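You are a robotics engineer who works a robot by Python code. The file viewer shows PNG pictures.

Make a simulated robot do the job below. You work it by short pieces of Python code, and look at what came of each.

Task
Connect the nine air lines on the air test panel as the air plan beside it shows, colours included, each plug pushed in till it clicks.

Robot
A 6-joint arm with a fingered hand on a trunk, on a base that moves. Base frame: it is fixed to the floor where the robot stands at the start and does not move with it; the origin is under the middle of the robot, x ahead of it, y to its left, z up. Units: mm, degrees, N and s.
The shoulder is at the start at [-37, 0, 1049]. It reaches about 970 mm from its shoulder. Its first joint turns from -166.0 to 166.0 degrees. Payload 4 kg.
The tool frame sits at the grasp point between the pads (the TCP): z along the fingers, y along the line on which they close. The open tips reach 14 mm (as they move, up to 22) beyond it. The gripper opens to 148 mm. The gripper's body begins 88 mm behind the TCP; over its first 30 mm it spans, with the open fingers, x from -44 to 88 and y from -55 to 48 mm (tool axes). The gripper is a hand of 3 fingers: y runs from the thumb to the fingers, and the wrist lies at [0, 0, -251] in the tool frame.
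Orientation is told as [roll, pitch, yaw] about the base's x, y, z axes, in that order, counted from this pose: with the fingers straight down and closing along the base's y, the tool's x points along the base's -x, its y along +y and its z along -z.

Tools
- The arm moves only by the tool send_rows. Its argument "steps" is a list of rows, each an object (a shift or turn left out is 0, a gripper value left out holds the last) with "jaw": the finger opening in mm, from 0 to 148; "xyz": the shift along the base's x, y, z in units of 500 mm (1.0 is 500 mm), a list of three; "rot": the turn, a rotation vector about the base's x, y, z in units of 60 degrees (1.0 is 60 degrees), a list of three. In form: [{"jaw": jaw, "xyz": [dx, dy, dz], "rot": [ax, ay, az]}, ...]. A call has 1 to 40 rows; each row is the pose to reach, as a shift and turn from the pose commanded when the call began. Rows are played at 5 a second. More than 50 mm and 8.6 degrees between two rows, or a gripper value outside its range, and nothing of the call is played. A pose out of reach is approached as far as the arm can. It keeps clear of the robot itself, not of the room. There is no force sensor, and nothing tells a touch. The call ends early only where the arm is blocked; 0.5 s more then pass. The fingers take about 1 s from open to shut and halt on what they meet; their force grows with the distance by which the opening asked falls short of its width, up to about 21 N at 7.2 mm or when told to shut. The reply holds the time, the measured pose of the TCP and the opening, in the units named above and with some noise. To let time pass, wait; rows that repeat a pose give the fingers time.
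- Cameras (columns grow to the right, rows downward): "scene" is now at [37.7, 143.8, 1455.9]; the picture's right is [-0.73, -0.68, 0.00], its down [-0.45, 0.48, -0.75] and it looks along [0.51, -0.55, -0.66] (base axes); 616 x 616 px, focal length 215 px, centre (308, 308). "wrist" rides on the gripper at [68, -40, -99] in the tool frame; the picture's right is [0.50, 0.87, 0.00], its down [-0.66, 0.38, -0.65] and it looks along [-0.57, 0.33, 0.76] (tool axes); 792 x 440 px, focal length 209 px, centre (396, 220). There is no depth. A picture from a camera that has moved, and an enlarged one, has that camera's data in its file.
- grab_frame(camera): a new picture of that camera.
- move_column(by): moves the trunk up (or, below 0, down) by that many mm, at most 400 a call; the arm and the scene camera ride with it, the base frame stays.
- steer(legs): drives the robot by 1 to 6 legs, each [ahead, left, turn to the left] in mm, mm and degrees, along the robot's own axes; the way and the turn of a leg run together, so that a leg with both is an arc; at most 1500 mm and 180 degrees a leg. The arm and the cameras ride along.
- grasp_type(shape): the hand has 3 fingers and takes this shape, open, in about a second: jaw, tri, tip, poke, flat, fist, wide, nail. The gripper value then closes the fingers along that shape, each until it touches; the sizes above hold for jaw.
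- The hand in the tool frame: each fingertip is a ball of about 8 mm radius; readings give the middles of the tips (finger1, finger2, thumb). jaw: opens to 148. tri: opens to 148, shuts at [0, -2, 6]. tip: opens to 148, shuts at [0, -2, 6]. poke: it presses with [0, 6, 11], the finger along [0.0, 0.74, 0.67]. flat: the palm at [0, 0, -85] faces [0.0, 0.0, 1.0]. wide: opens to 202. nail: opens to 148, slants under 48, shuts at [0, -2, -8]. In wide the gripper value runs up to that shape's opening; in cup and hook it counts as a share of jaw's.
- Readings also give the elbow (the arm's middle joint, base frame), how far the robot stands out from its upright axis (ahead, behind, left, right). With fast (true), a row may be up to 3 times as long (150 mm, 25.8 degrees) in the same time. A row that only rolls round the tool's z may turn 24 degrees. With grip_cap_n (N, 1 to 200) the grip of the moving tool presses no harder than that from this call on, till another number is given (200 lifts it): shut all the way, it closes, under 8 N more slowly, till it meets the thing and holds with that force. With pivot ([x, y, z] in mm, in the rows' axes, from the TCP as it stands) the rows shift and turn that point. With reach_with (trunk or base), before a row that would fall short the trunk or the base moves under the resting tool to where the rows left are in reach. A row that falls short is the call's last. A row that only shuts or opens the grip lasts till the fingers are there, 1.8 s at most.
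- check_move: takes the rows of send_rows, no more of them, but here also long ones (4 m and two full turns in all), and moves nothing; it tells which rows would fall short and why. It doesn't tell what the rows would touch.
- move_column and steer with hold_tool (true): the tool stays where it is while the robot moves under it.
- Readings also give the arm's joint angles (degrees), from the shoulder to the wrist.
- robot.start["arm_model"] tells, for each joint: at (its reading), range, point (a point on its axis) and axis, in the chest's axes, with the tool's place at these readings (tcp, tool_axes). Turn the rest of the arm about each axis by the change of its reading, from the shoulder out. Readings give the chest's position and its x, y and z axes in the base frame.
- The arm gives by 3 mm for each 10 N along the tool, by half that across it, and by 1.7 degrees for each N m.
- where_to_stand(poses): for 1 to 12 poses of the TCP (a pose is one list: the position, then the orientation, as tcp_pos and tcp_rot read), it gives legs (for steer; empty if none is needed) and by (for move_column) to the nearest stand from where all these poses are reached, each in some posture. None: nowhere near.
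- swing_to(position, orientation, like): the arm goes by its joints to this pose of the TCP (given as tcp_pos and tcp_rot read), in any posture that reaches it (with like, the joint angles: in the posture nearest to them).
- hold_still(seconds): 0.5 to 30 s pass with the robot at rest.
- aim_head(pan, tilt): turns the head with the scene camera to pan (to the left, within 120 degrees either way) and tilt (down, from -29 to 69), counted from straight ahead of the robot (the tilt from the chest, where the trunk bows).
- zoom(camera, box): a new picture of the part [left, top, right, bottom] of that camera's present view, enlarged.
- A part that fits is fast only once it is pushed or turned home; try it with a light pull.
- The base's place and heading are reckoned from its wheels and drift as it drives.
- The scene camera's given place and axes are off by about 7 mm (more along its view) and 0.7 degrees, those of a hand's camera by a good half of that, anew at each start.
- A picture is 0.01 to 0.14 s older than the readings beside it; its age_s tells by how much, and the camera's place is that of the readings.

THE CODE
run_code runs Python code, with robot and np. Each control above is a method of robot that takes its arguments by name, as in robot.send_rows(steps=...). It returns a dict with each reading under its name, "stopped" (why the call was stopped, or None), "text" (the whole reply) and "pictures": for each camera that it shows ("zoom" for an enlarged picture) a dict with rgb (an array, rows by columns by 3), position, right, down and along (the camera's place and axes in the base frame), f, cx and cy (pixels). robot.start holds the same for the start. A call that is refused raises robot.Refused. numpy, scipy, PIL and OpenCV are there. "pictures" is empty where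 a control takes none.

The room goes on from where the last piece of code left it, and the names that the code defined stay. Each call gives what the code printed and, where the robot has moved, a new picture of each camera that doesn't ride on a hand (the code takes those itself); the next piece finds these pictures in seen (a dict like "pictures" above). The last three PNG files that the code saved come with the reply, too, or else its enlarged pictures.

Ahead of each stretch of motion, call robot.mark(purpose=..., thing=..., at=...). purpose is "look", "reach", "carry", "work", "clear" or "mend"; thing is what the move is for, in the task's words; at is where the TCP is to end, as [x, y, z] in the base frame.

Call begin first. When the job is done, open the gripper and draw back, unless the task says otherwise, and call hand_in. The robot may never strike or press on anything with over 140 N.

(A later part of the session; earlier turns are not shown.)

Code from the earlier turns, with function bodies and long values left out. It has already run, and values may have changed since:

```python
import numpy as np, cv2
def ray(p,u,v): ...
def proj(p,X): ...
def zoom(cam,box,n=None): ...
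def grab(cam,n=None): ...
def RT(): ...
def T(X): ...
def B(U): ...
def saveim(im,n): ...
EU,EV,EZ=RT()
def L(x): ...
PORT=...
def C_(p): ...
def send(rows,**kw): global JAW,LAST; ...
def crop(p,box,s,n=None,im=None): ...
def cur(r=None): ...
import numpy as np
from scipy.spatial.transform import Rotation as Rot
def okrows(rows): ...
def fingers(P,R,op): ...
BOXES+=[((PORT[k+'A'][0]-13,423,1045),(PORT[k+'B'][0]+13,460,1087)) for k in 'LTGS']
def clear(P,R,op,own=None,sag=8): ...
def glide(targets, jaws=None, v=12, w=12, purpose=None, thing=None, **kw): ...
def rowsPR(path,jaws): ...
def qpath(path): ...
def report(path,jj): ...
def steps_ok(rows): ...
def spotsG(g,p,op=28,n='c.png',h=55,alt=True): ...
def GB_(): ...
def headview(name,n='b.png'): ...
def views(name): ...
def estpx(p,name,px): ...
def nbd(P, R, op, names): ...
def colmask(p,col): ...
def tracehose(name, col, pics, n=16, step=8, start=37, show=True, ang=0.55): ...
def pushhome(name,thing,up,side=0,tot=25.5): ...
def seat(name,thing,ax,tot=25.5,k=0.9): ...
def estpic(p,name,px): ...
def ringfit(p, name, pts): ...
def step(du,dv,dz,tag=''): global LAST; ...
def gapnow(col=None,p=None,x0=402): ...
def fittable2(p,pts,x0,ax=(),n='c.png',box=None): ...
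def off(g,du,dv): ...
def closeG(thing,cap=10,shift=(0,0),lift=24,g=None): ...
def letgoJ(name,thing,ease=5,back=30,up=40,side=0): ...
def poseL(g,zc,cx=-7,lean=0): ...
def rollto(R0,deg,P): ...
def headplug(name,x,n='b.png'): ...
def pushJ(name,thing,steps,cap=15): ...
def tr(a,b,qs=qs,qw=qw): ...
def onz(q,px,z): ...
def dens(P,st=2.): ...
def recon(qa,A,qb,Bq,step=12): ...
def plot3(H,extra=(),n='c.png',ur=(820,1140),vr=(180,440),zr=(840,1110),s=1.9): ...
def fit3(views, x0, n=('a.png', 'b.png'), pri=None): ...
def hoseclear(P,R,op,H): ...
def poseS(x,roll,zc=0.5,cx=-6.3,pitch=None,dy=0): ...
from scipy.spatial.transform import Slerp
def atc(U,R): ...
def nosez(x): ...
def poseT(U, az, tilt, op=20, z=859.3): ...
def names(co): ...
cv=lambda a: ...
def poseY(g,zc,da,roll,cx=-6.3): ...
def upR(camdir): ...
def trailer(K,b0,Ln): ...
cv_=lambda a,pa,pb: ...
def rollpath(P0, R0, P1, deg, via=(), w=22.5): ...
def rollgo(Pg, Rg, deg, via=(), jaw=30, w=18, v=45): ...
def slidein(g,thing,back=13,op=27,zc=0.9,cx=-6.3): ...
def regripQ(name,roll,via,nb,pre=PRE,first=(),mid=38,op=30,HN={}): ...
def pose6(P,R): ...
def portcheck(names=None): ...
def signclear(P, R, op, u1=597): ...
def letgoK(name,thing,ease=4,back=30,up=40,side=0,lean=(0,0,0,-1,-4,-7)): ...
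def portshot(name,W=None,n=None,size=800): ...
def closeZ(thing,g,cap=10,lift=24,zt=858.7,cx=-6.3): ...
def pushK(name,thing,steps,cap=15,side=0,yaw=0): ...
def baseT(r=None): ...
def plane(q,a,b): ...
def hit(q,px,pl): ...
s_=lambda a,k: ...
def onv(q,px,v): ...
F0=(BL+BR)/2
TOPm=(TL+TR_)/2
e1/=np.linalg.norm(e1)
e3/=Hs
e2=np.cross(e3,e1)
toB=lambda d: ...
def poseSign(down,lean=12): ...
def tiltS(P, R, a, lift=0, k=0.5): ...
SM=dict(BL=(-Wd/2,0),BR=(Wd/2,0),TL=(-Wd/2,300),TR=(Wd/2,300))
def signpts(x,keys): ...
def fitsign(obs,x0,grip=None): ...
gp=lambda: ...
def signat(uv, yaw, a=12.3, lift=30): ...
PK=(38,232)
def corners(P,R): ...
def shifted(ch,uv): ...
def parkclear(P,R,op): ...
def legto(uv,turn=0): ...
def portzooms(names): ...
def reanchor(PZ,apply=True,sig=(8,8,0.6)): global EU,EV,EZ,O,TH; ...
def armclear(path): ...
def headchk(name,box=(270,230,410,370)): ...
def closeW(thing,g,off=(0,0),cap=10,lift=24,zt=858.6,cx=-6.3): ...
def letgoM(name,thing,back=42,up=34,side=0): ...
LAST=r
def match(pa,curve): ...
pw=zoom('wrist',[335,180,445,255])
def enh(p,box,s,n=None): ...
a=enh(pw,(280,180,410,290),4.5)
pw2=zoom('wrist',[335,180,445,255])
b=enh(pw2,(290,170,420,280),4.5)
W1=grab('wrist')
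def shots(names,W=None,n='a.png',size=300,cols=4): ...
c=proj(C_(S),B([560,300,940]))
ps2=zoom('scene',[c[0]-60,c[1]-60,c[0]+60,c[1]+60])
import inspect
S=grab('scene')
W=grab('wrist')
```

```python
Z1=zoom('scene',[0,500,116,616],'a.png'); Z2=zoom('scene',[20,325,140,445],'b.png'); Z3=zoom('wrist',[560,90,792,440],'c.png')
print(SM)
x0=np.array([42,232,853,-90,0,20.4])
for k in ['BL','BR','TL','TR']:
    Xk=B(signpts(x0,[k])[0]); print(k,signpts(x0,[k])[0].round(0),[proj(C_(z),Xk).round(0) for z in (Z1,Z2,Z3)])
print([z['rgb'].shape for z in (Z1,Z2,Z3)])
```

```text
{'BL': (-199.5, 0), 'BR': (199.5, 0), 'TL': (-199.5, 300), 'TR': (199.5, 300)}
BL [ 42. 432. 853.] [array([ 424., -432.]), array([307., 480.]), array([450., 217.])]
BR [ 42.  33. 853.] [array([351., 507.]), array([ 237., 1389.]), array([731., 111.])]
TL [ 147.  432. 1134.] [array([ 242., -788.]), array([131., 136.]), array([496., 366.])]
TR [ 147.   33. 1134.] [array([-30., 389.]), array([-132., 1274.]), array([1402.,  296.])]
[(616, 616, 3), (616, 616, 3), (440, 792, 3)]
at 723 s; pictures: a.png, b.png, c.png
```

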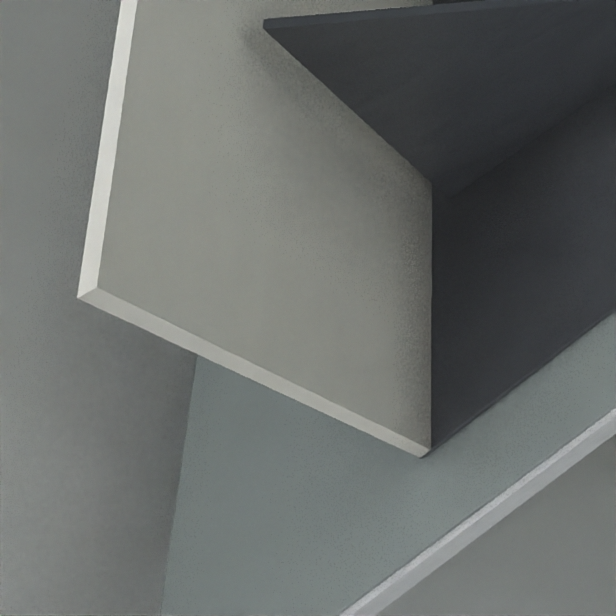

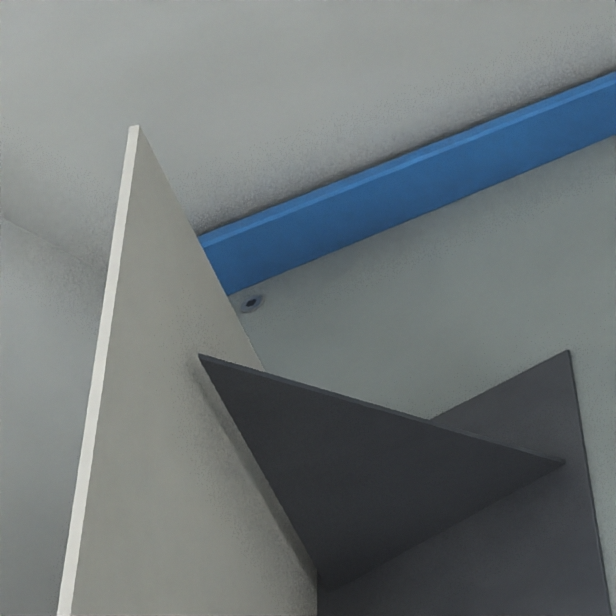

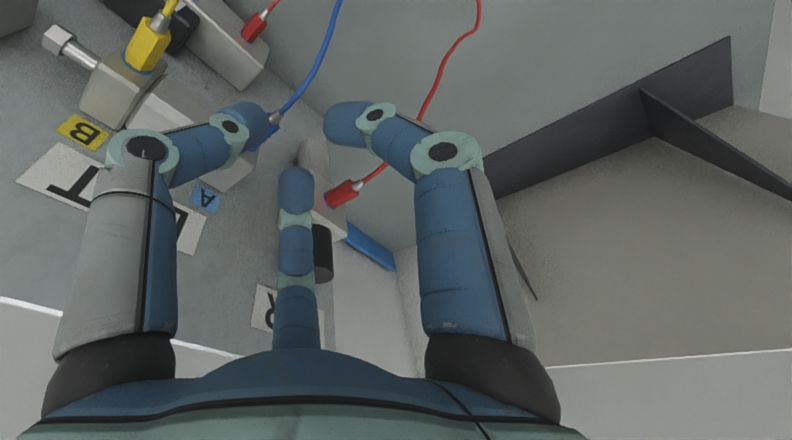

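```python
for k in ['BL','BR','TL','TR']:
    Xk=B(signpts(x0,[k])[0]); print(k,proj(C_(S),Xk).round(1),proj(S,Xk).round(1))
print({k:Z1[k] for k in ('f','cx','cy','along')},S['along'],S['f'])
print(onz(C_(Z1),(422,458),851),onz(C_(Z1),(78,297),1134),onz(C_(Z2),(130,126),1134),onz(C_(Z2),(569,350),853))
print(onz(C_(W),(734,105),851),onz(C_(W),(730,37),853), onz(C_(S),(151.5,529.5),853))
```

```text
BL [ 79.9 418.6] [ 75.8 419.9]
BR [ 66.1 595.6] [ 60.2 600.5]
TL [ 45.5 351.6] [ 40.2 351.9]
TR [ -5.7 573.3] [-16.1 579.1]
{'f': 1140.1, 'cx': 1635.6, 'cy': -1019.6, 'along': array([ 0.4, -0.6, -0.7])} [ 0.4 -0.6 -0.7] 214.7
[ 62.2  32.5 851. ] [ 164.4   38.  1134. ] [ 145.2  439.5 1134. ] [179.2 435.7 853. ]
[223.4  45.2 851. ] [335.9  51.9 853. ] [196.4  40.4 853. ]
at 723 s; pictures: none, as the robot has not moved
```

```python
print(onz(C_(Z3),(734,105),851),onz(C_(Z3),(730,37),853))
obs=[(C_(Z1),'BR',np.array([422,458.])),(C_(Z1),'TR',np.array([78,297.])),(C_(Z2),'TL',np.array([130,126.])),(C_(Z3),'BR',np.array([734,105.]))]
xs=fitsign(obs,x0)
obs2=[(Z1,'BR',np.array([422,458.])),(Z1,'TR',np.array([78,297.])),(Z2,'TL',np.array([130,126.])),(C_(Z3),'BR',np.array([734,105.]))]
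xs2=fitsign(obs2,x0)
# top edge seen by the wrist camera against the scene camera
for px in [(562,366),(791,349)]:
    print(onz(C_(Z3),px,1134), onz(C_(Z3),px,1130))
for k in ['AIR','P','V1A','LB','TA']:
    print(k,proj(C_(S),B(PORT[k]-[0,12,0])).round(1)*2)
```

```text
[ 50.6  28.3 851. ] [189.   37.6 853. ]
sign [ 54.2 232.  856.8 -87.4   0.2  20.3] rms 2.06
[[  45.  431.  858.]
 [  63.   33.  856.]
 [ 149.  435. 1139.]
 [ 167.   37. 1138.]]
sign [ 61.8 233.  857.4 -87.5   0.4  20.5] rms 5.23
[[  53.  432.  859.]
 [  70.   34.  856.]
 [ 158.  435. 1140.]
 [ 176.   36. 1137.]]
[ 112.8  370.  1134. ] [  86.3  373.1 1130. ]
[ 119.   205.6 1134. ] [  92.8  200.1 1130. ]
AIR [405.8 636.4]
P [497.4 658.8]
V1A [525. 646.]
LB [506. 596.]
TA [542.4 581.4]
at 723 s; pictures: none, as the robot has not moved
```

```python
Rf=np.array([-EU,EV,-EZ]).T
for op in (10,44,58):
    F=fingers(B([0,0,0]),Rf,op); print(op,F.shape); print(F[0,::max(1,F.shape[1]//8)].round(0)); print(F[2,::max(1,F.shape[1]//8)].round(0))
# gussets: feet on the plate
for px in [(129,415),(141,498),(131.5,394),(151.5,529.5),(82.5,533),(82.5,437)]:
    print(px,onz(C_(S),px,853).round(0))
print(onz(C_(Z2),(566,461),853),onz(C_(Z2),(569,350),853),onz(C_(Z3),(640,91),853),onz(C_(Z3),(730,37),853))
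```

```text
10 (3, 18, 4)
[[-11.   7.  -6.   8.]
 [-16.   9.   1.   9.]
 [-22.  12.   7.   9.]
 [-24.  14.  10.  10.]
 [-31.  18.  23.  10.]
 [-38.  22.  36.  11.]
 [-42.  24.  42.  12.]
 [-38.  22.  60.  12.]
 [-33.  19.  79.  13.]]
[[  0. -13.  -6.   8.]
 [  0. -19.   1.   9.]
 [  0. -25.   7.   9.]
 [  0. -28.  10.  10.]
 [  0. -36.  23.  10.]
 [  0. -44.  36.  11.]
 [  0. -48.  42.  12.]
 [  0. -43.  60.  12.]
 [  0. -38.  79.  13.]]
44 (3, 18, 4)
[[-26.  15.  -6.   8.]
 [-31.  18.   1.   9.]
 [-36.  21.   7.   9.]
 [-39.  22.  10.  10.]
 [-44.  26.  23.  10.]
 [-50.  29.  36.  11.]
 [-52.  30.  42.  12.]
 [-44.  25.  60.  12.]
 [-35.  20.  79.  13.]]
[[  0. -30.  -6.   8.]
 [  0. -36.   1.   9.]
 [  0. -42.   7.   9.]
 [  0. -45.  10.  10.]
 [  0. -51.  23.  10.]
 [  0. -57.  36.  11.]
 [  0. -61.  42.  12.]
 [  0. -51.  60.  12.]
 [  0. -41.  79.  13.]]
58 (3, 18, 4)
[[-32.  18.  -6.   8.]
 [-37.  21.   1.   9.]
 [-42.  25.   7.   9.]
 [-45.  26.  10.  10.]
 [-50.  29.  23.  10.]
 [-54.  31.  36.  11.]
 [-57.  33.  42.  12.]
 [-47.  27.  60.  12.]
 [-36.  21.  79.  13.]]
[[  0. -37.  -6.   8.]
 [  0. -43.   1.   9.]
 [  0. -49.   7.   9.]
 [  0. -52.  10.  10.]
 [ -0. -57.  23.  10.]
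 [ -0. -63.  36.  11.]
 [ -0. -66.  42.  12.]
 [ -0. -54.  60.  12.]
 [  0. -42.  79.  13.]]
(129, 415) [169. 359. 853.]
(141, 498) [182. 116. 853.]
(131.5, 394) [181. 431. 853.]
(151.5, 529.5) [196.  40. 853.]
(82.5, 533) [ 64. 122. 853.]
(82.5, 437) [ 52. 364. 853.]
[172.8 357.4 853. ] [179.2 435.7 853. ] [167.1 116.6 853. ] [189.   37.6 853. ]
at 723 s; pictures: none, as the robot has not moved
```

```python
def sgaxes(yaw,beta):
    a=np.array([np.cos(np.radians(yaw)),np.sin(np.radians(yaw)),0]); Zu=np.array([0,0,1.]); n=np.cross(Zu,a); b=np.radians(beta)
    return a,n*np.cos(b)-Zu*np.sin(b),n*np.sin(b)+Zu*np.cos(b)
def sgpivot(uv,yaw,beta,lift=0,s=269):
    a,b2,b3=sgaxes(yaw,beta); return np.array([uv[0],uv[1],853.+lift])+b3*s+2*b2
def sghand(piv,yaw,lam):
    # thumb behind the board, two fingers on its face
    a,b2,b3=sgaxes(yaw,lam); y=-b2; z=-b3; R=np.array([toB(np.cross(y,z)),toB(y),toB(z)]).T
    return B(piv)-R@np.array([0,-3.3,6]),R
SP=(53,234); SY=-87.6
pv0=sgpivot(SP,SY,20.4); print(pv0, sgpivot(SP,SY,8.1))
Hg=sghand(pv0,SY,12)
keys=[sghand(pv0+[14,0,70],SY,12),Hg,sghand(pv0+[-20,0,20],SY,9),sghand(pv0+[-20,0,40],SY,8),sghand([185,235,1150],-60,8),sghand([200,240,1145],-30,8),sghand(sgpivot((215,212),0,8.1,8),0,8),sghand(sgpivot((381,230),0,8.1,4),0,8),sghand(sgpivot((381,237),0,20.4),0,12)]
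print(qpath(keys).round(0)); print(armclear(keys)); print([clear(k[0],k[1],10)['cam'] for k in keys])
```

```text
[ 148.6  238.  1104.4] [  92.8  235.7 1119. ]
[[ -49.   43.   44.    5.   81.  -46.]
 [ -49.   45.   52.    5.   72.  -47.]
 [ -51.   52.   34.    2.   84.  -43.]
 [ -52.   56.   23.    1.   92.  -43.]
 [ -48.   44.   45.    4.   85.  -74.]
 [ -47.   47.   40.    4.   91. -105.]
 [ -46.   51.   36.    2.   96. -136.]
 [ -32.   31.   72.    1.   80. -150.]
 [ -28.   46.   48.    3.   93. -153.]]
[301, 297, 320, 325, 284, 269, 250, 143, 74]
[np.float64(352.1), np.float64(348.8), np.float64(368.0), np.float64(372.1), np.float64(301.8), np.float64(249.9), np.float64(206.9), np.float64(122.8), np.float64(56.0)]
at 723 s; pictures: none, as the robot has not moved
```

```python
P0,R0=cur(); Ha=sghand(pv0+[15,0,72],SY,12)
sl=Slerp([0,1],Rot.from_matrix([R0,Ha[1]]))
Pm=B([500,335,1165]); tg=[(B([556,364,1135]),sl(0.05).as_matrix()),(Pm,sl(0.25).as_matrix())]
path,jj=glide(tg,jaws=[33,40],v=25,w=7,dry=True); report(path,jj); print(steps_ok(path) if 'steps_ok' in globals() and False else okrows(rowsPR(path,jj)))
robot.mark(purpose='reach',thing='air plan',at=L(sghand(pv0,SY,12)[0]))
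r=send(rowsPR(path,jj))
W=grab('wrist'); saveim(cv2.resize(W['rgb'],None,fx=1.6,fy=1.6,interpolation=cv2.INTER_CUBIC),'b.png')
Pz=shots(['AIR','P','LA','V1A','LB','V1B','TA','V2A'],W,size=380)
```

```text
6 rows {'panel': 34.0, 'cam': 142.7, 'seated': 45.1, 'table': 258.7} q [-19.  24.  77.  -2.  66. -92.] [-13.  27.  77.  -0.  71. -84.] end [-19.  24.  77.  -0.  71. -84.]
True
stop None t 725.0 cen [ 497.7  334.8 1160.7] op 38.9 q [-19, 24, 0, 76, 0, 71, -85]
at 725 s; pictures: scene, b.png, a.png
```

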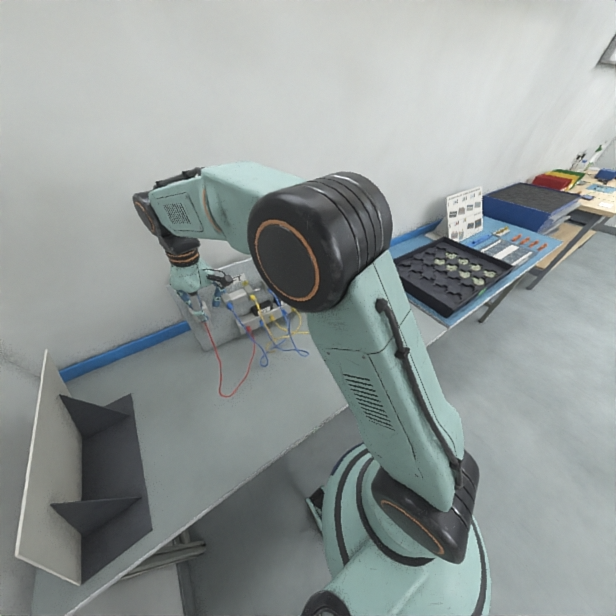

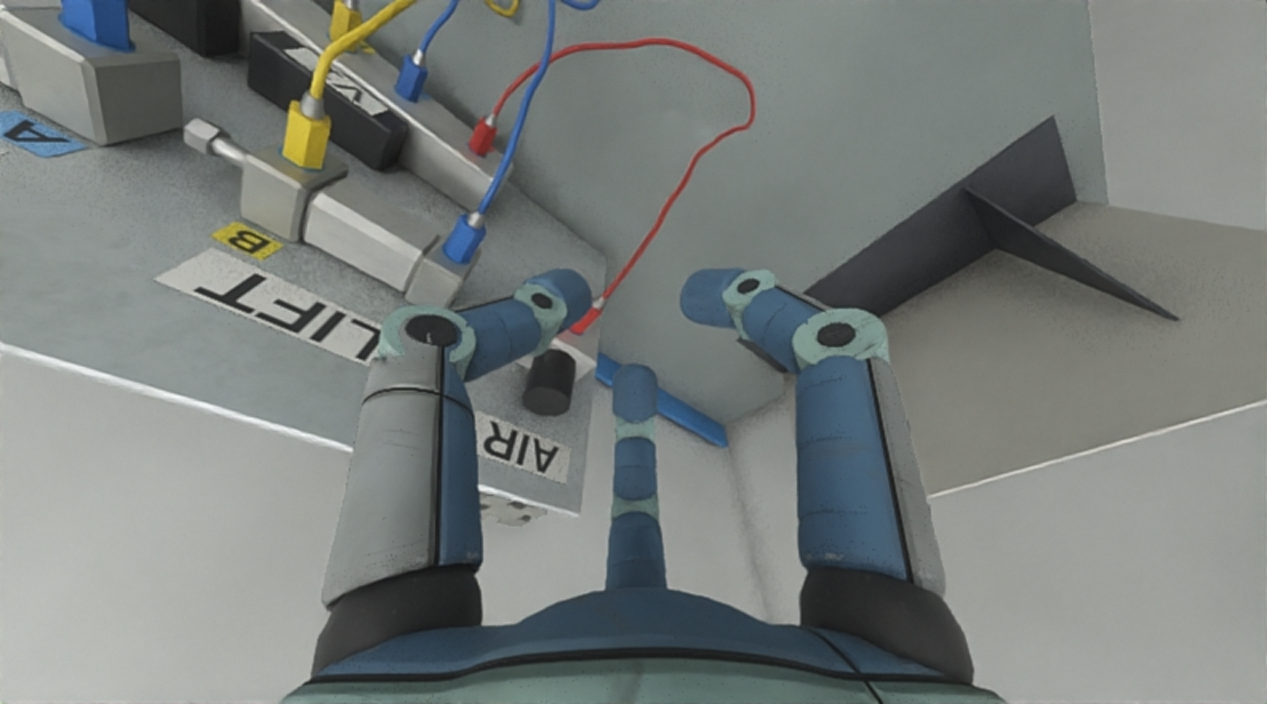

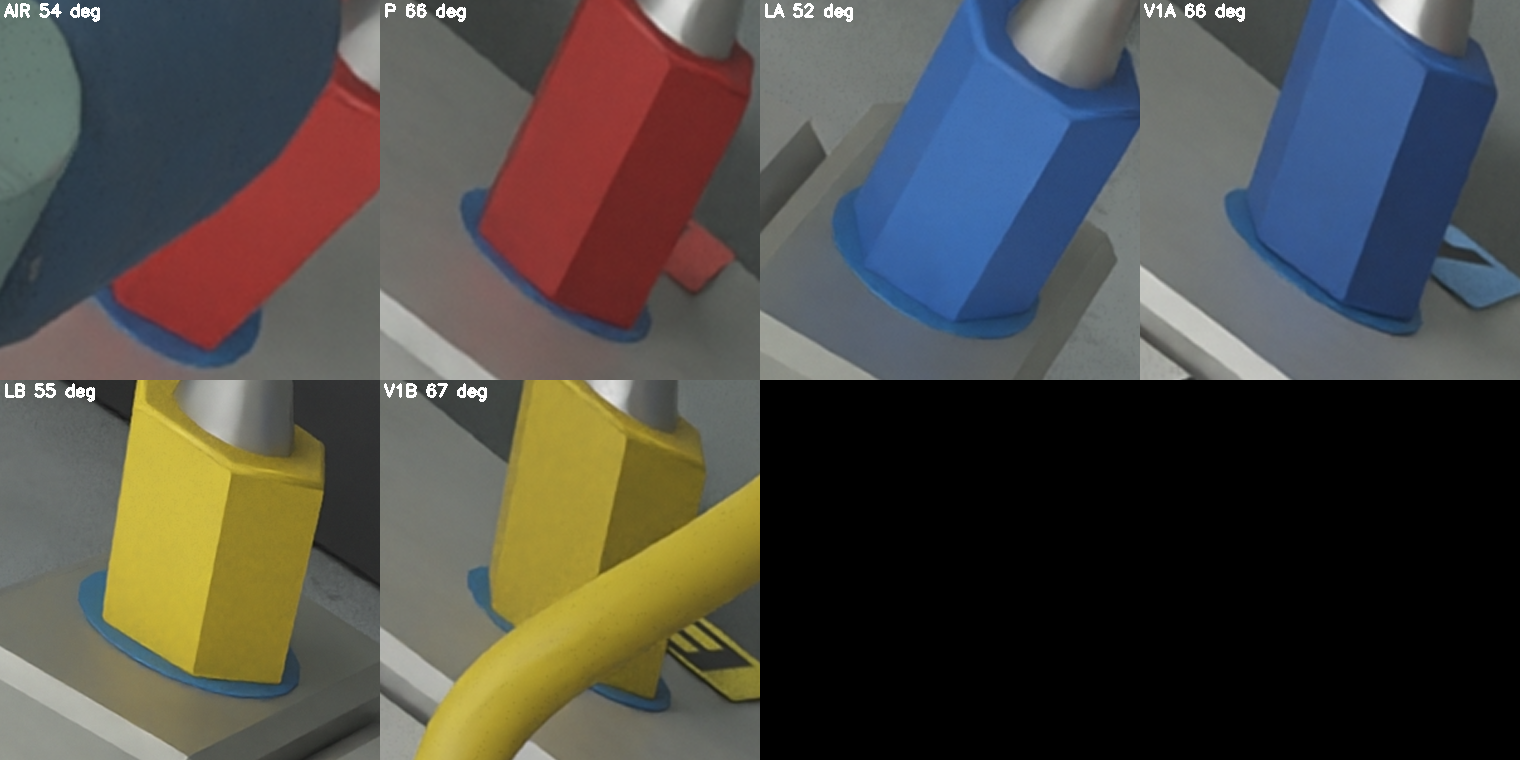

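```python
W1=W; Zs=zoom('scene',[180,300,290,410]); Zw=zoom('wrist',[280,0,540,220])
Hr=tracehose('P','r' if 'r' in inspect.getsource(colmask).split("'") else 'red',[C_(Zs),C_(Zw)],n=58,step=8)
print(Hr[::3].round(0))
```

```text
[[ 606.  385.  926.]
 [ 602.  364.  916.]
 [ 596.  344.  904.]
 [ 585.  324.  898.]
 [ 570.  305.  897.]
 [ 553.  290.  892.]
 [ 538.  273.  885.]
 [ 520.  258.  880.]
 [ 498.  248.  876.]
 [ 476.  240.  872.]
 [ 455.  232.  869.]
 [ 436.  239.  881.]
 [ 436.  247.  903.]
 [ 444.  248.  925.]
 [ 453.  248.  947.]
 [ 460.  250.  970.]
 [ 467.  253.  993.]
 [ 473.  255. 1015.]
 [ 476.  264. 1038.]
 [ 479.  274. 1059.]]
at 725 s; pictures: a.png, b.png
```

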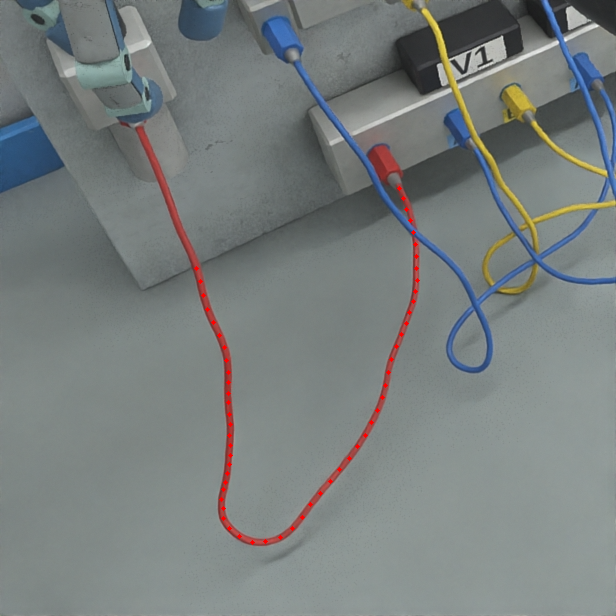

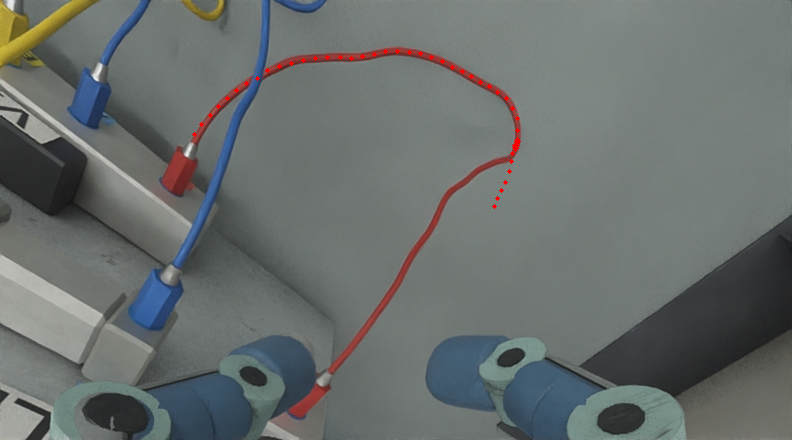

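```python
Ha=sghand(pv0+[13,0,62],SY,12)
P0,R0=cur(); sl=Slerp([0,1],Rot.from_matrix([R0,Ha[1]]))
tg=[(B([330,285,1192]),sl(0.5).as_matrix()),(B([200,245,1190]),sl(0.92).as_matrix()),Ha]
path,jj=glide(tg,jaws=[52,60,60],v=36,w=7,dry=True); report(path,jj); print(okrows(rowsPR(path,jj)), min(parkclear(p[0],p[1],j) for p,j in zip(path,jj)))
r=send(rowsPR(path,jj))
W=grab('wrist'); im=cv2.resize(W['rgb'],None,fx=2,fy=2,interpolation=cv2.INTER_CUBIC)
x1=np.array([*SP,853,SY,0,20.4]); c=signpts(x1,['TL','TR'])
for a in np.linspace(0,1,21):
    px=proj(C_(W),B(c[0]+(c[1]-c[0])*a))*2
    if abs(px).max()<3000: cv2.circle(im,(int(px[0]),int(px[1])),3,(255,0,0),-1)
saveim(im,'a.png')
```

```text
12 rows {'panel': 71.5, 'cam': 193.7, 'seated': 97.6, 'table': 301.1} q [-49.  24.  46.   0.  72. -82.] [-21.  43.  76.   5.  80. -46.] end [-49.  43.  46.   5.  80. -46.]
True 29
stop None t 727.8 cen [ 160.6  238.  1167.1] op 57.7 q [-49, 43, 0, 46, 5, 80, -46]
at 728 s; pictures: scene, a.png
```

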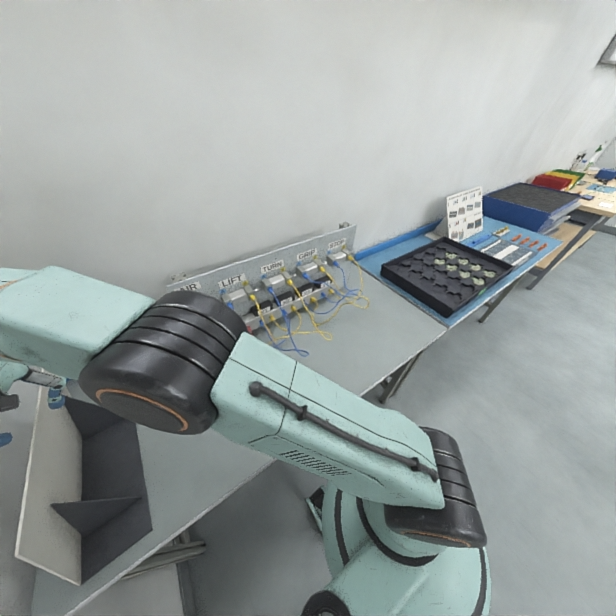

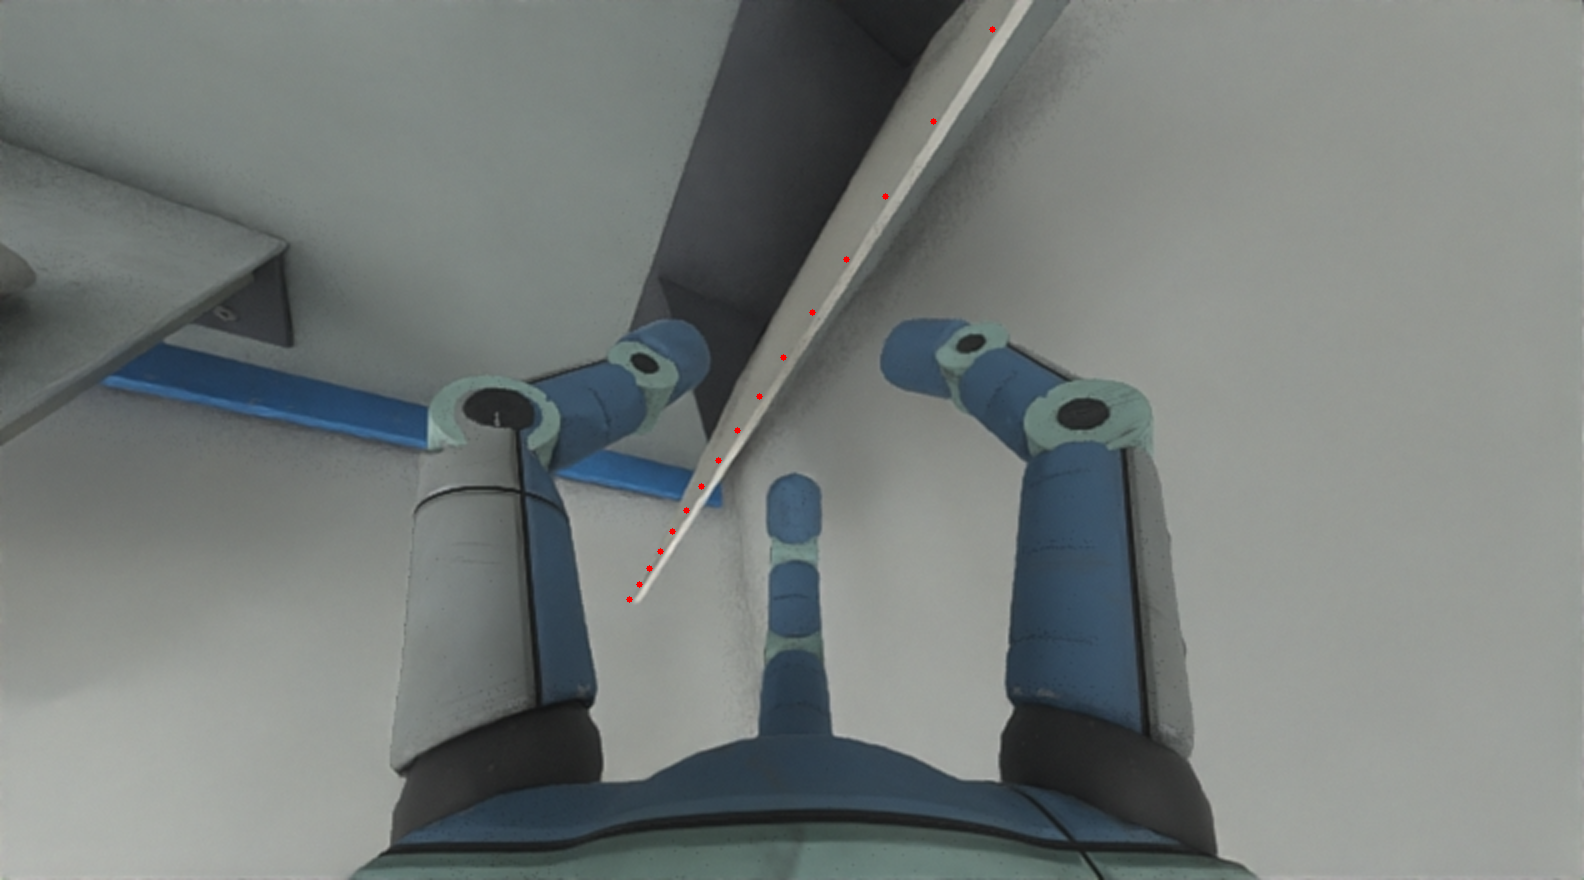

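```python
for px in [(1033,0),(1006,0),(640,603),(850,285)]: print(px,onz(C_(W),np.array(px)/2,1134.5).round(1))
print(onz(C_(W),np.array((659,277))/2,853).round(1))
Zp=zoom('scene',[215,225,380,390]); saveim(cv2.resize(Zp['rgb'],None,fx=2,fy=2,interpolation=cv2.INTER_CUBIC),'a.png')
Zq=zoom('scene',[280,225,383,328]); saveim(cv2.resize(Zq['rgb'],None,fx=2,fy=2,interpolation=cv2.INTER_CUBIC),'b.png')
Zr=zoom('scene',[220,260,323,363]); saveim(cv2.resize(Zr['rgb'],None,fx=2,fy=2,interpolation=cv2.INTER_CUBIC),'c.png')
```

```text
(1033, 0) [ 157.5  130.4 1134.5]
(1006, 0) [ 163.1  134.  1134.5]
(640, 603) [ 141.6  441.1 1134.5]
(850, 285) [ 152.8  204.5 1134.5]
[169.6 357.1 853. ]
at 728 s; pictures: a.png, b.png, c.png
```

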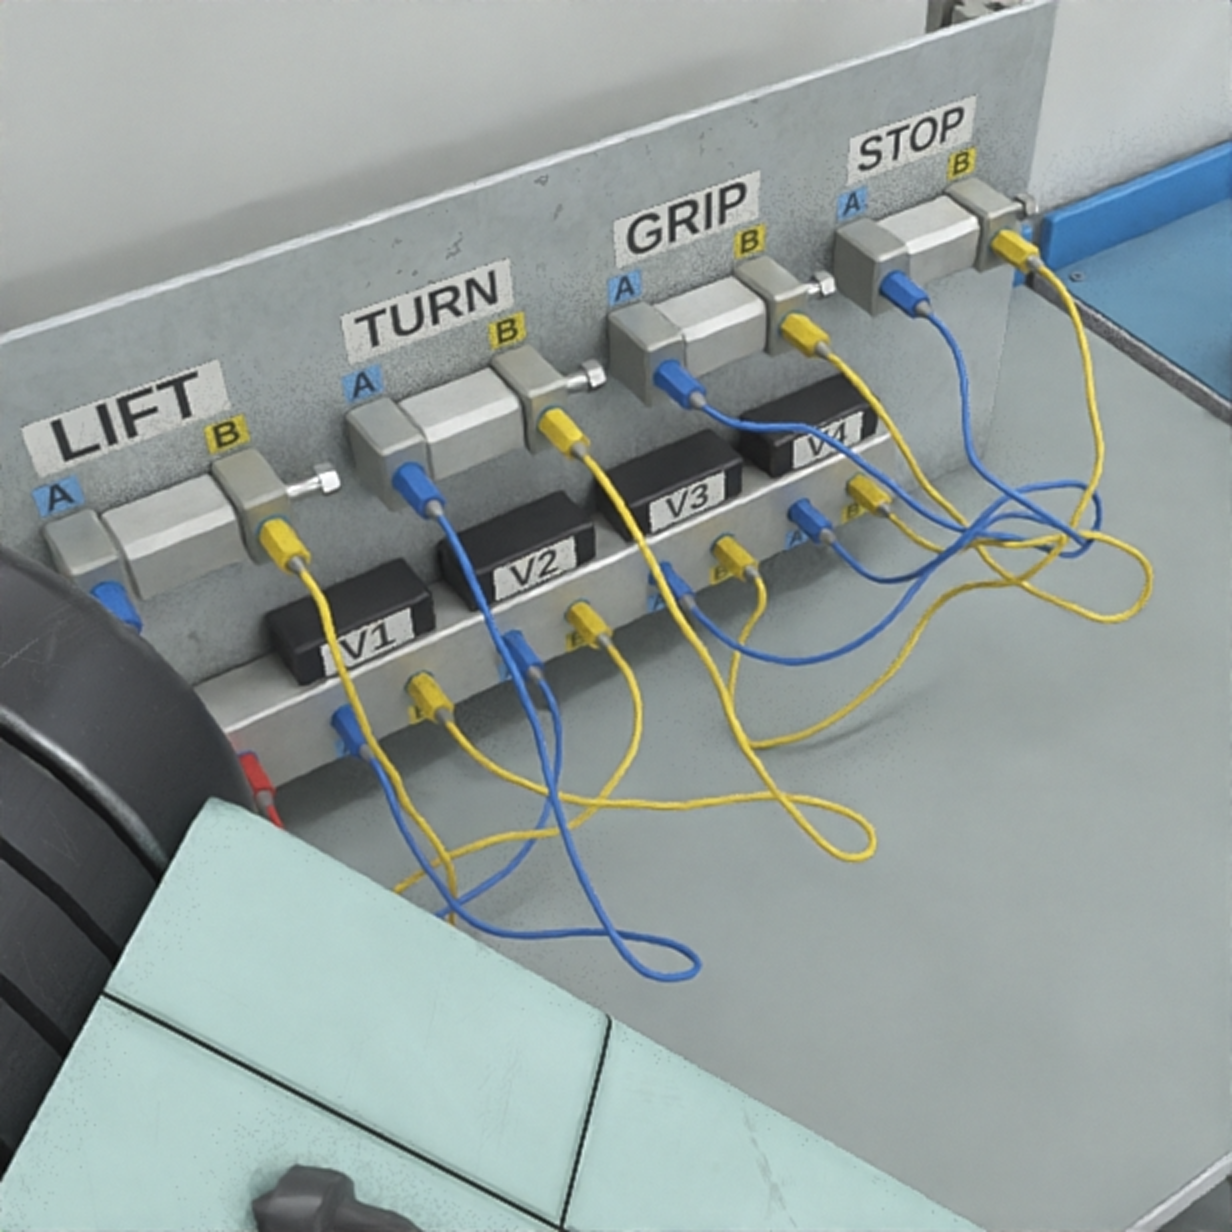

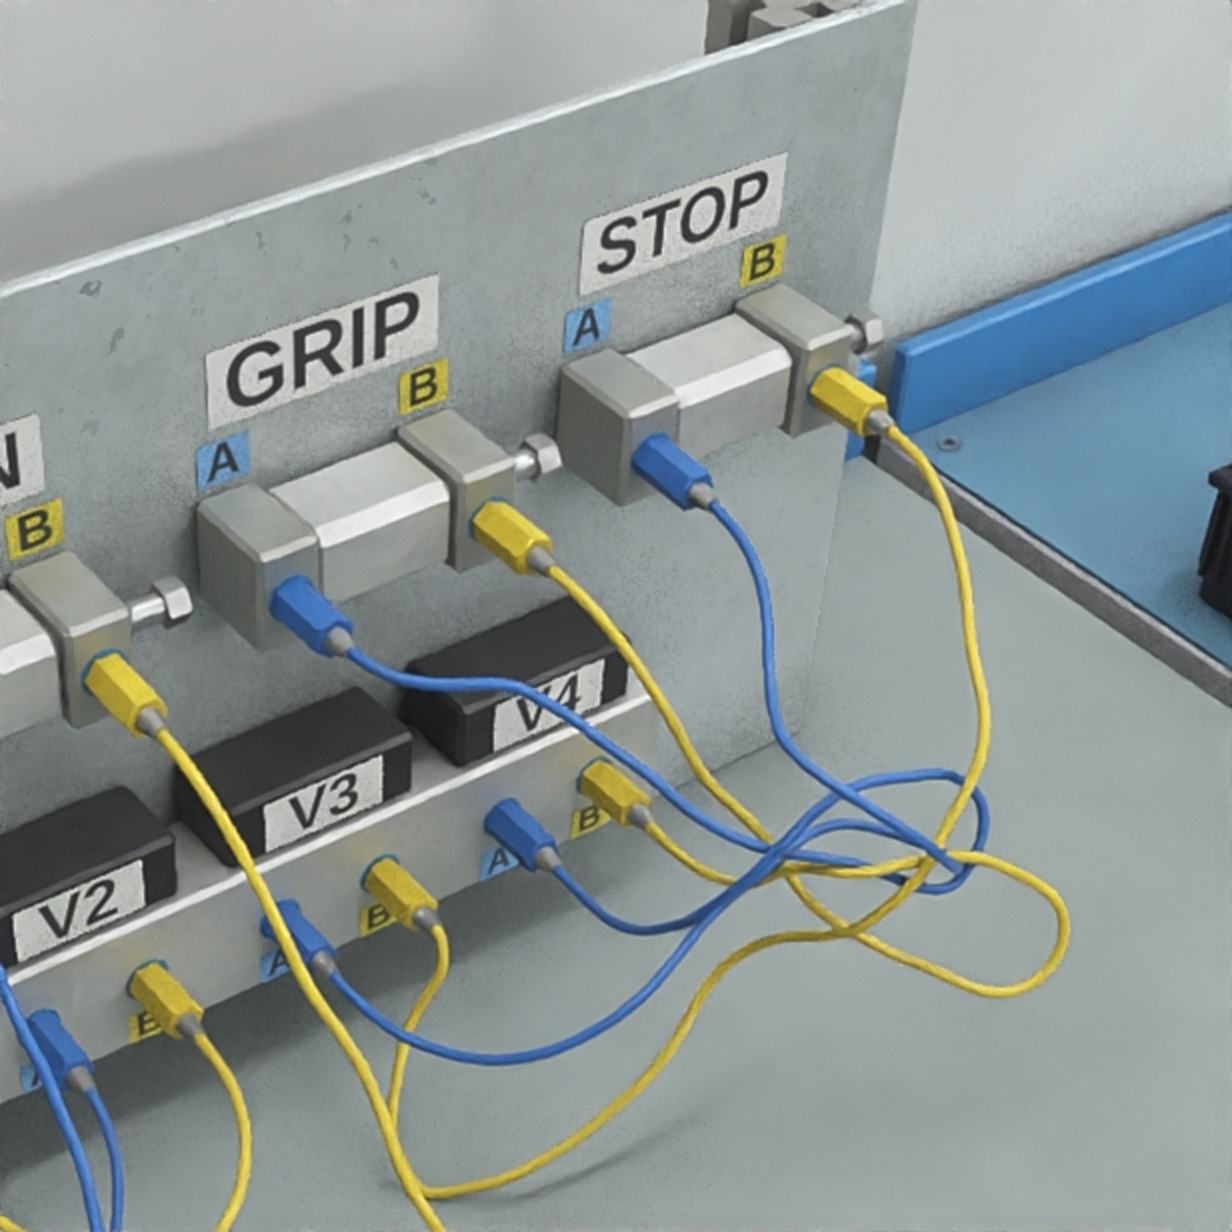

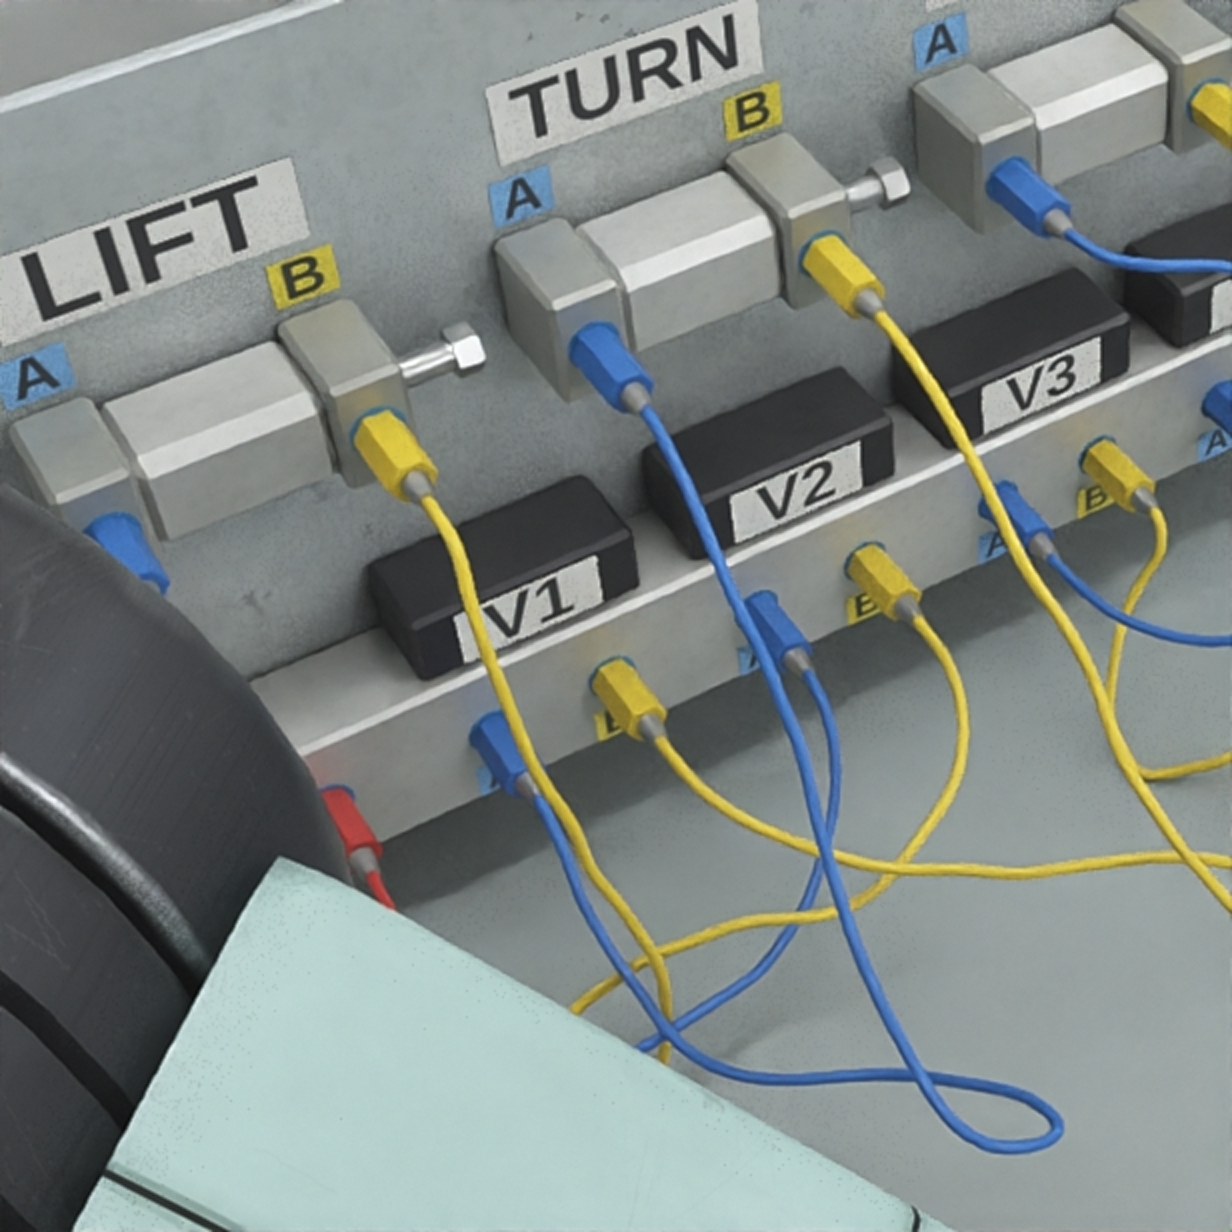

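```python
SY=-87.2; pv0=np.array([144,235.6,1105.5])
Hg=sghand(pv0,SY,12)
tg=[sghand(pv0+[8,0,32],SY,12),Hg]
path,jj=glide(tg,jaws=[54,34],v=16,w=7,dry=True); print(okrows(rowsPR(path,jj)),jj.round(0))
robot.mark(purpose='reach',thing='air plan',at=L(Hg[0]))
r=send(rowsPR(path+[path[-1]],np.r_[jj,0]),grip_cap_n=200)
W=grab('wrist'); saveim(cv2.resize(W['rgb'],None,fx=2,fy=2,interpolation=cv2.INTER_CUBIC),'a.png'); print(r['fingertips'])
```

```text
True [60. 57. 53. 45. 38. 34.]
stop None t 731.0 cen [ 140.5  235.8 1106.5] op 2.3 q [-50, 45, 0, 51, 5, 72, -47]
[[5.6, 3.8, 4.4], [-4.8, 3.4, 4.9], [-0.2, -10.1, 6.1]]
at 731 s; pictures: scene, a.png
```

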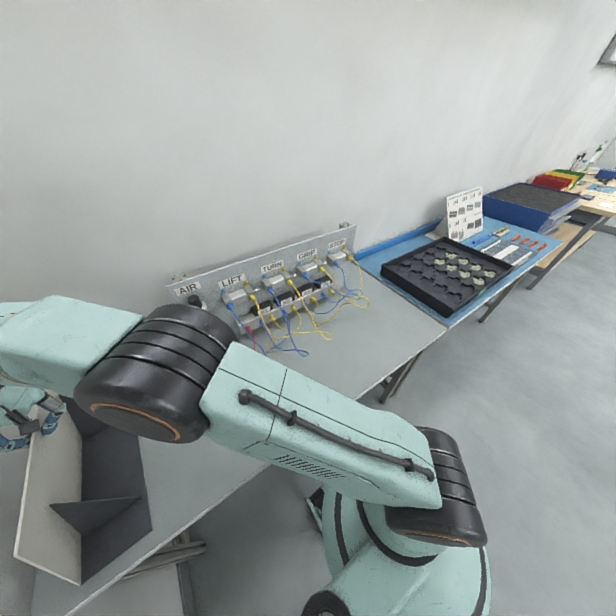

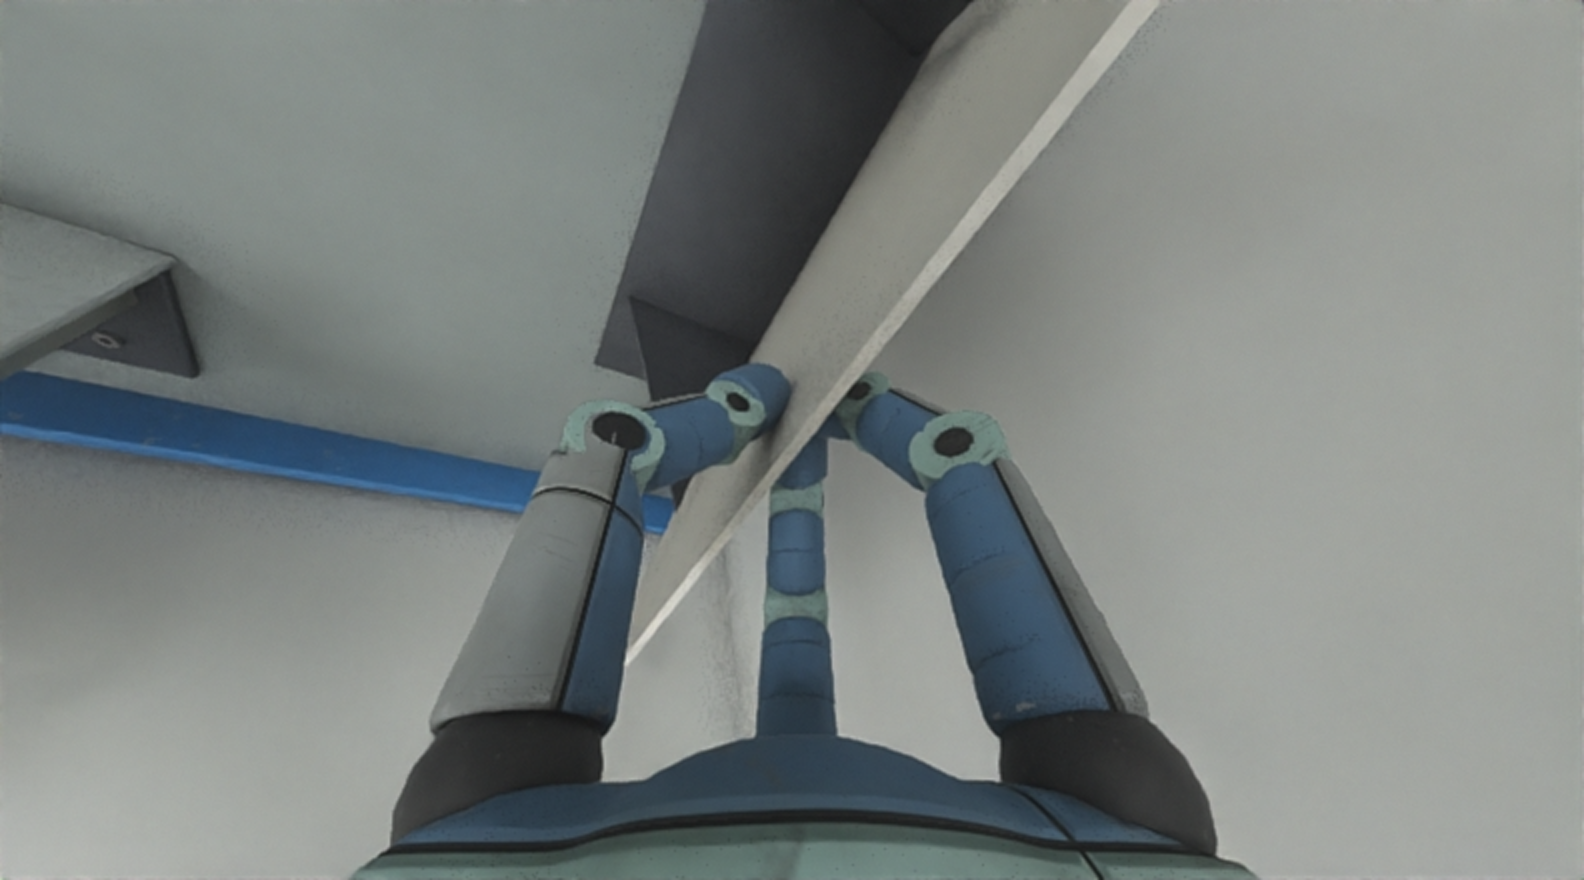

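```python
Za=zoom('wrist',[320,150,480,260],'a.png'); Zb=zoom('scene',[0,365,103,468],'b.png')
r=robot.hold_still(seconds=0.5); LAST=r; print(r['opening'],r['fingertips'])
```

```text
2.2 [[5.6, 3.8, 4.4], [-4.8, 3.4, 4.9], [-0.2, -10.1, 6.1]]
at 732 s; pictures: scene, a.png, b.png
```

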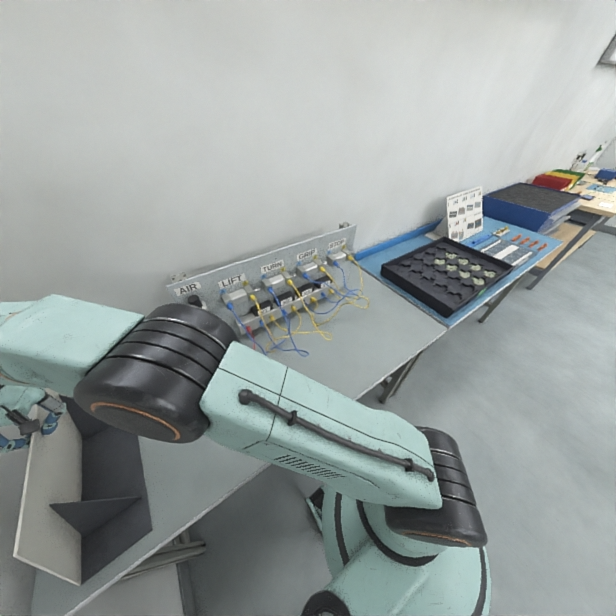

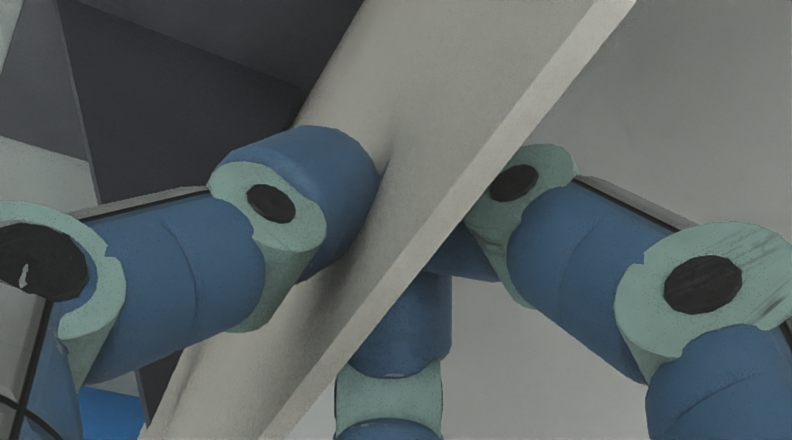

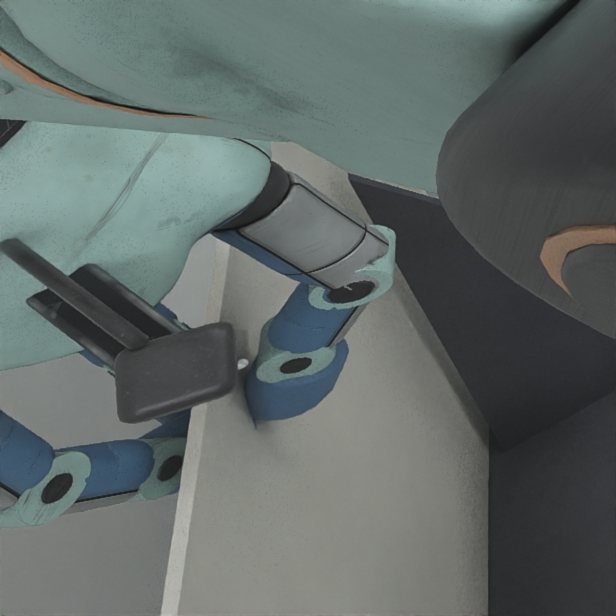

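```python
P0,R0=cur(); q=C_(Za)
def intool(q,px,z):
    o,d=ray(q,*px); o=R0.T@(o-P0); d=R0.T@d; return o+d*(z-o[2])/d[2]
for z in (-22,-25,-28):
    print(z,[intool(q,px,z).round(1) for px in [(590,0),(258,439),(636,0),(290,439)]])
# plate's far corner and gusset foot, to see whether the sign has tipped
print(onz(C_(W),(595/2,362/2),853),onz(C_(W),(630/2,296/2),853))
print(onz(C_(W),(1160/2,0),1137),onz(C_(W),(627/2,665/2),1137))
print(T(P0))
```

```text
-22 [array([ 50.4,  -7.4, -22. ]), array([-26. ,  -7.1, -22. ]), array([ 52.6,  -3.6, -22. ]), array([-23.7,  -3. , -22. ])]
-25 [array([ 51. ,  -8.7, -25. ]), array([-22.5,  -8.4, -25. ]), array([ 53.2,  -5. , -25. ]), array([-20.2,  -4.5, -25. ])]
-28 [array([ 51.7, -10. , -28. ]), array([-18.9,  -9.7, -28. ]), array([ 53.8,  -6.5, -28. ]), array([-16.7,  -5.9, -28. ])]
[176.  433.1 853. ] [169.6 355.6 853. ]
[ 158.2  140.  1137. ] [ 147.7  366.1 1137. ]
[ 141.4  235.8 1111.4]
at 732 s; pictures: none, as the robot has not moved
```

```python
fw=np.array([np.sin(np.radians(SY)),-np.cos(np.radians(SY)),0])  # toward the sign's face
tg=[sghand(pv0+fw*14+[0,0,7],SY,11),sghand(pv0+fw*26+[0,0,17],SY,9.5),sghand(pv0+fw*28+[0,0,32],SY,8)]
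path,jj=glide(tg,jaws=0,v=6,w=2,dry=True); print(okrows(rowsPR(path,jj)),len(path),qpath(path)[-1].round(0))
robot.mark(purpose='carry',thing='air plan',at=L(sghand(sgpivot((381,237),0,20.4),0,12)[0]))
r=send(rowsPR(path,jj)); print(r['fingertips'])
W=grab('wrist'); saveim(cv2.resize(W['rgb'],None,fx=2,fy=2,interpolation=cv2.INTER_CUBIC),'a.png'); Z1=zoom('scene',[0,440,176,616],'b.png')
```

```text
True 10 [nan nan nan nan nan nan]
stop None t 733.8 cen [ 113.4  232.4 1138.4] op 2.0 q [-52, 59, 0, 18, 2, 93, -42]
[[5.6, 3.8, 4.4], [-4.8, 3.4, 4.9], [-0.2, -10.1, 6.1]]
at 734 s; pictures: scene, a.png, b.png
```

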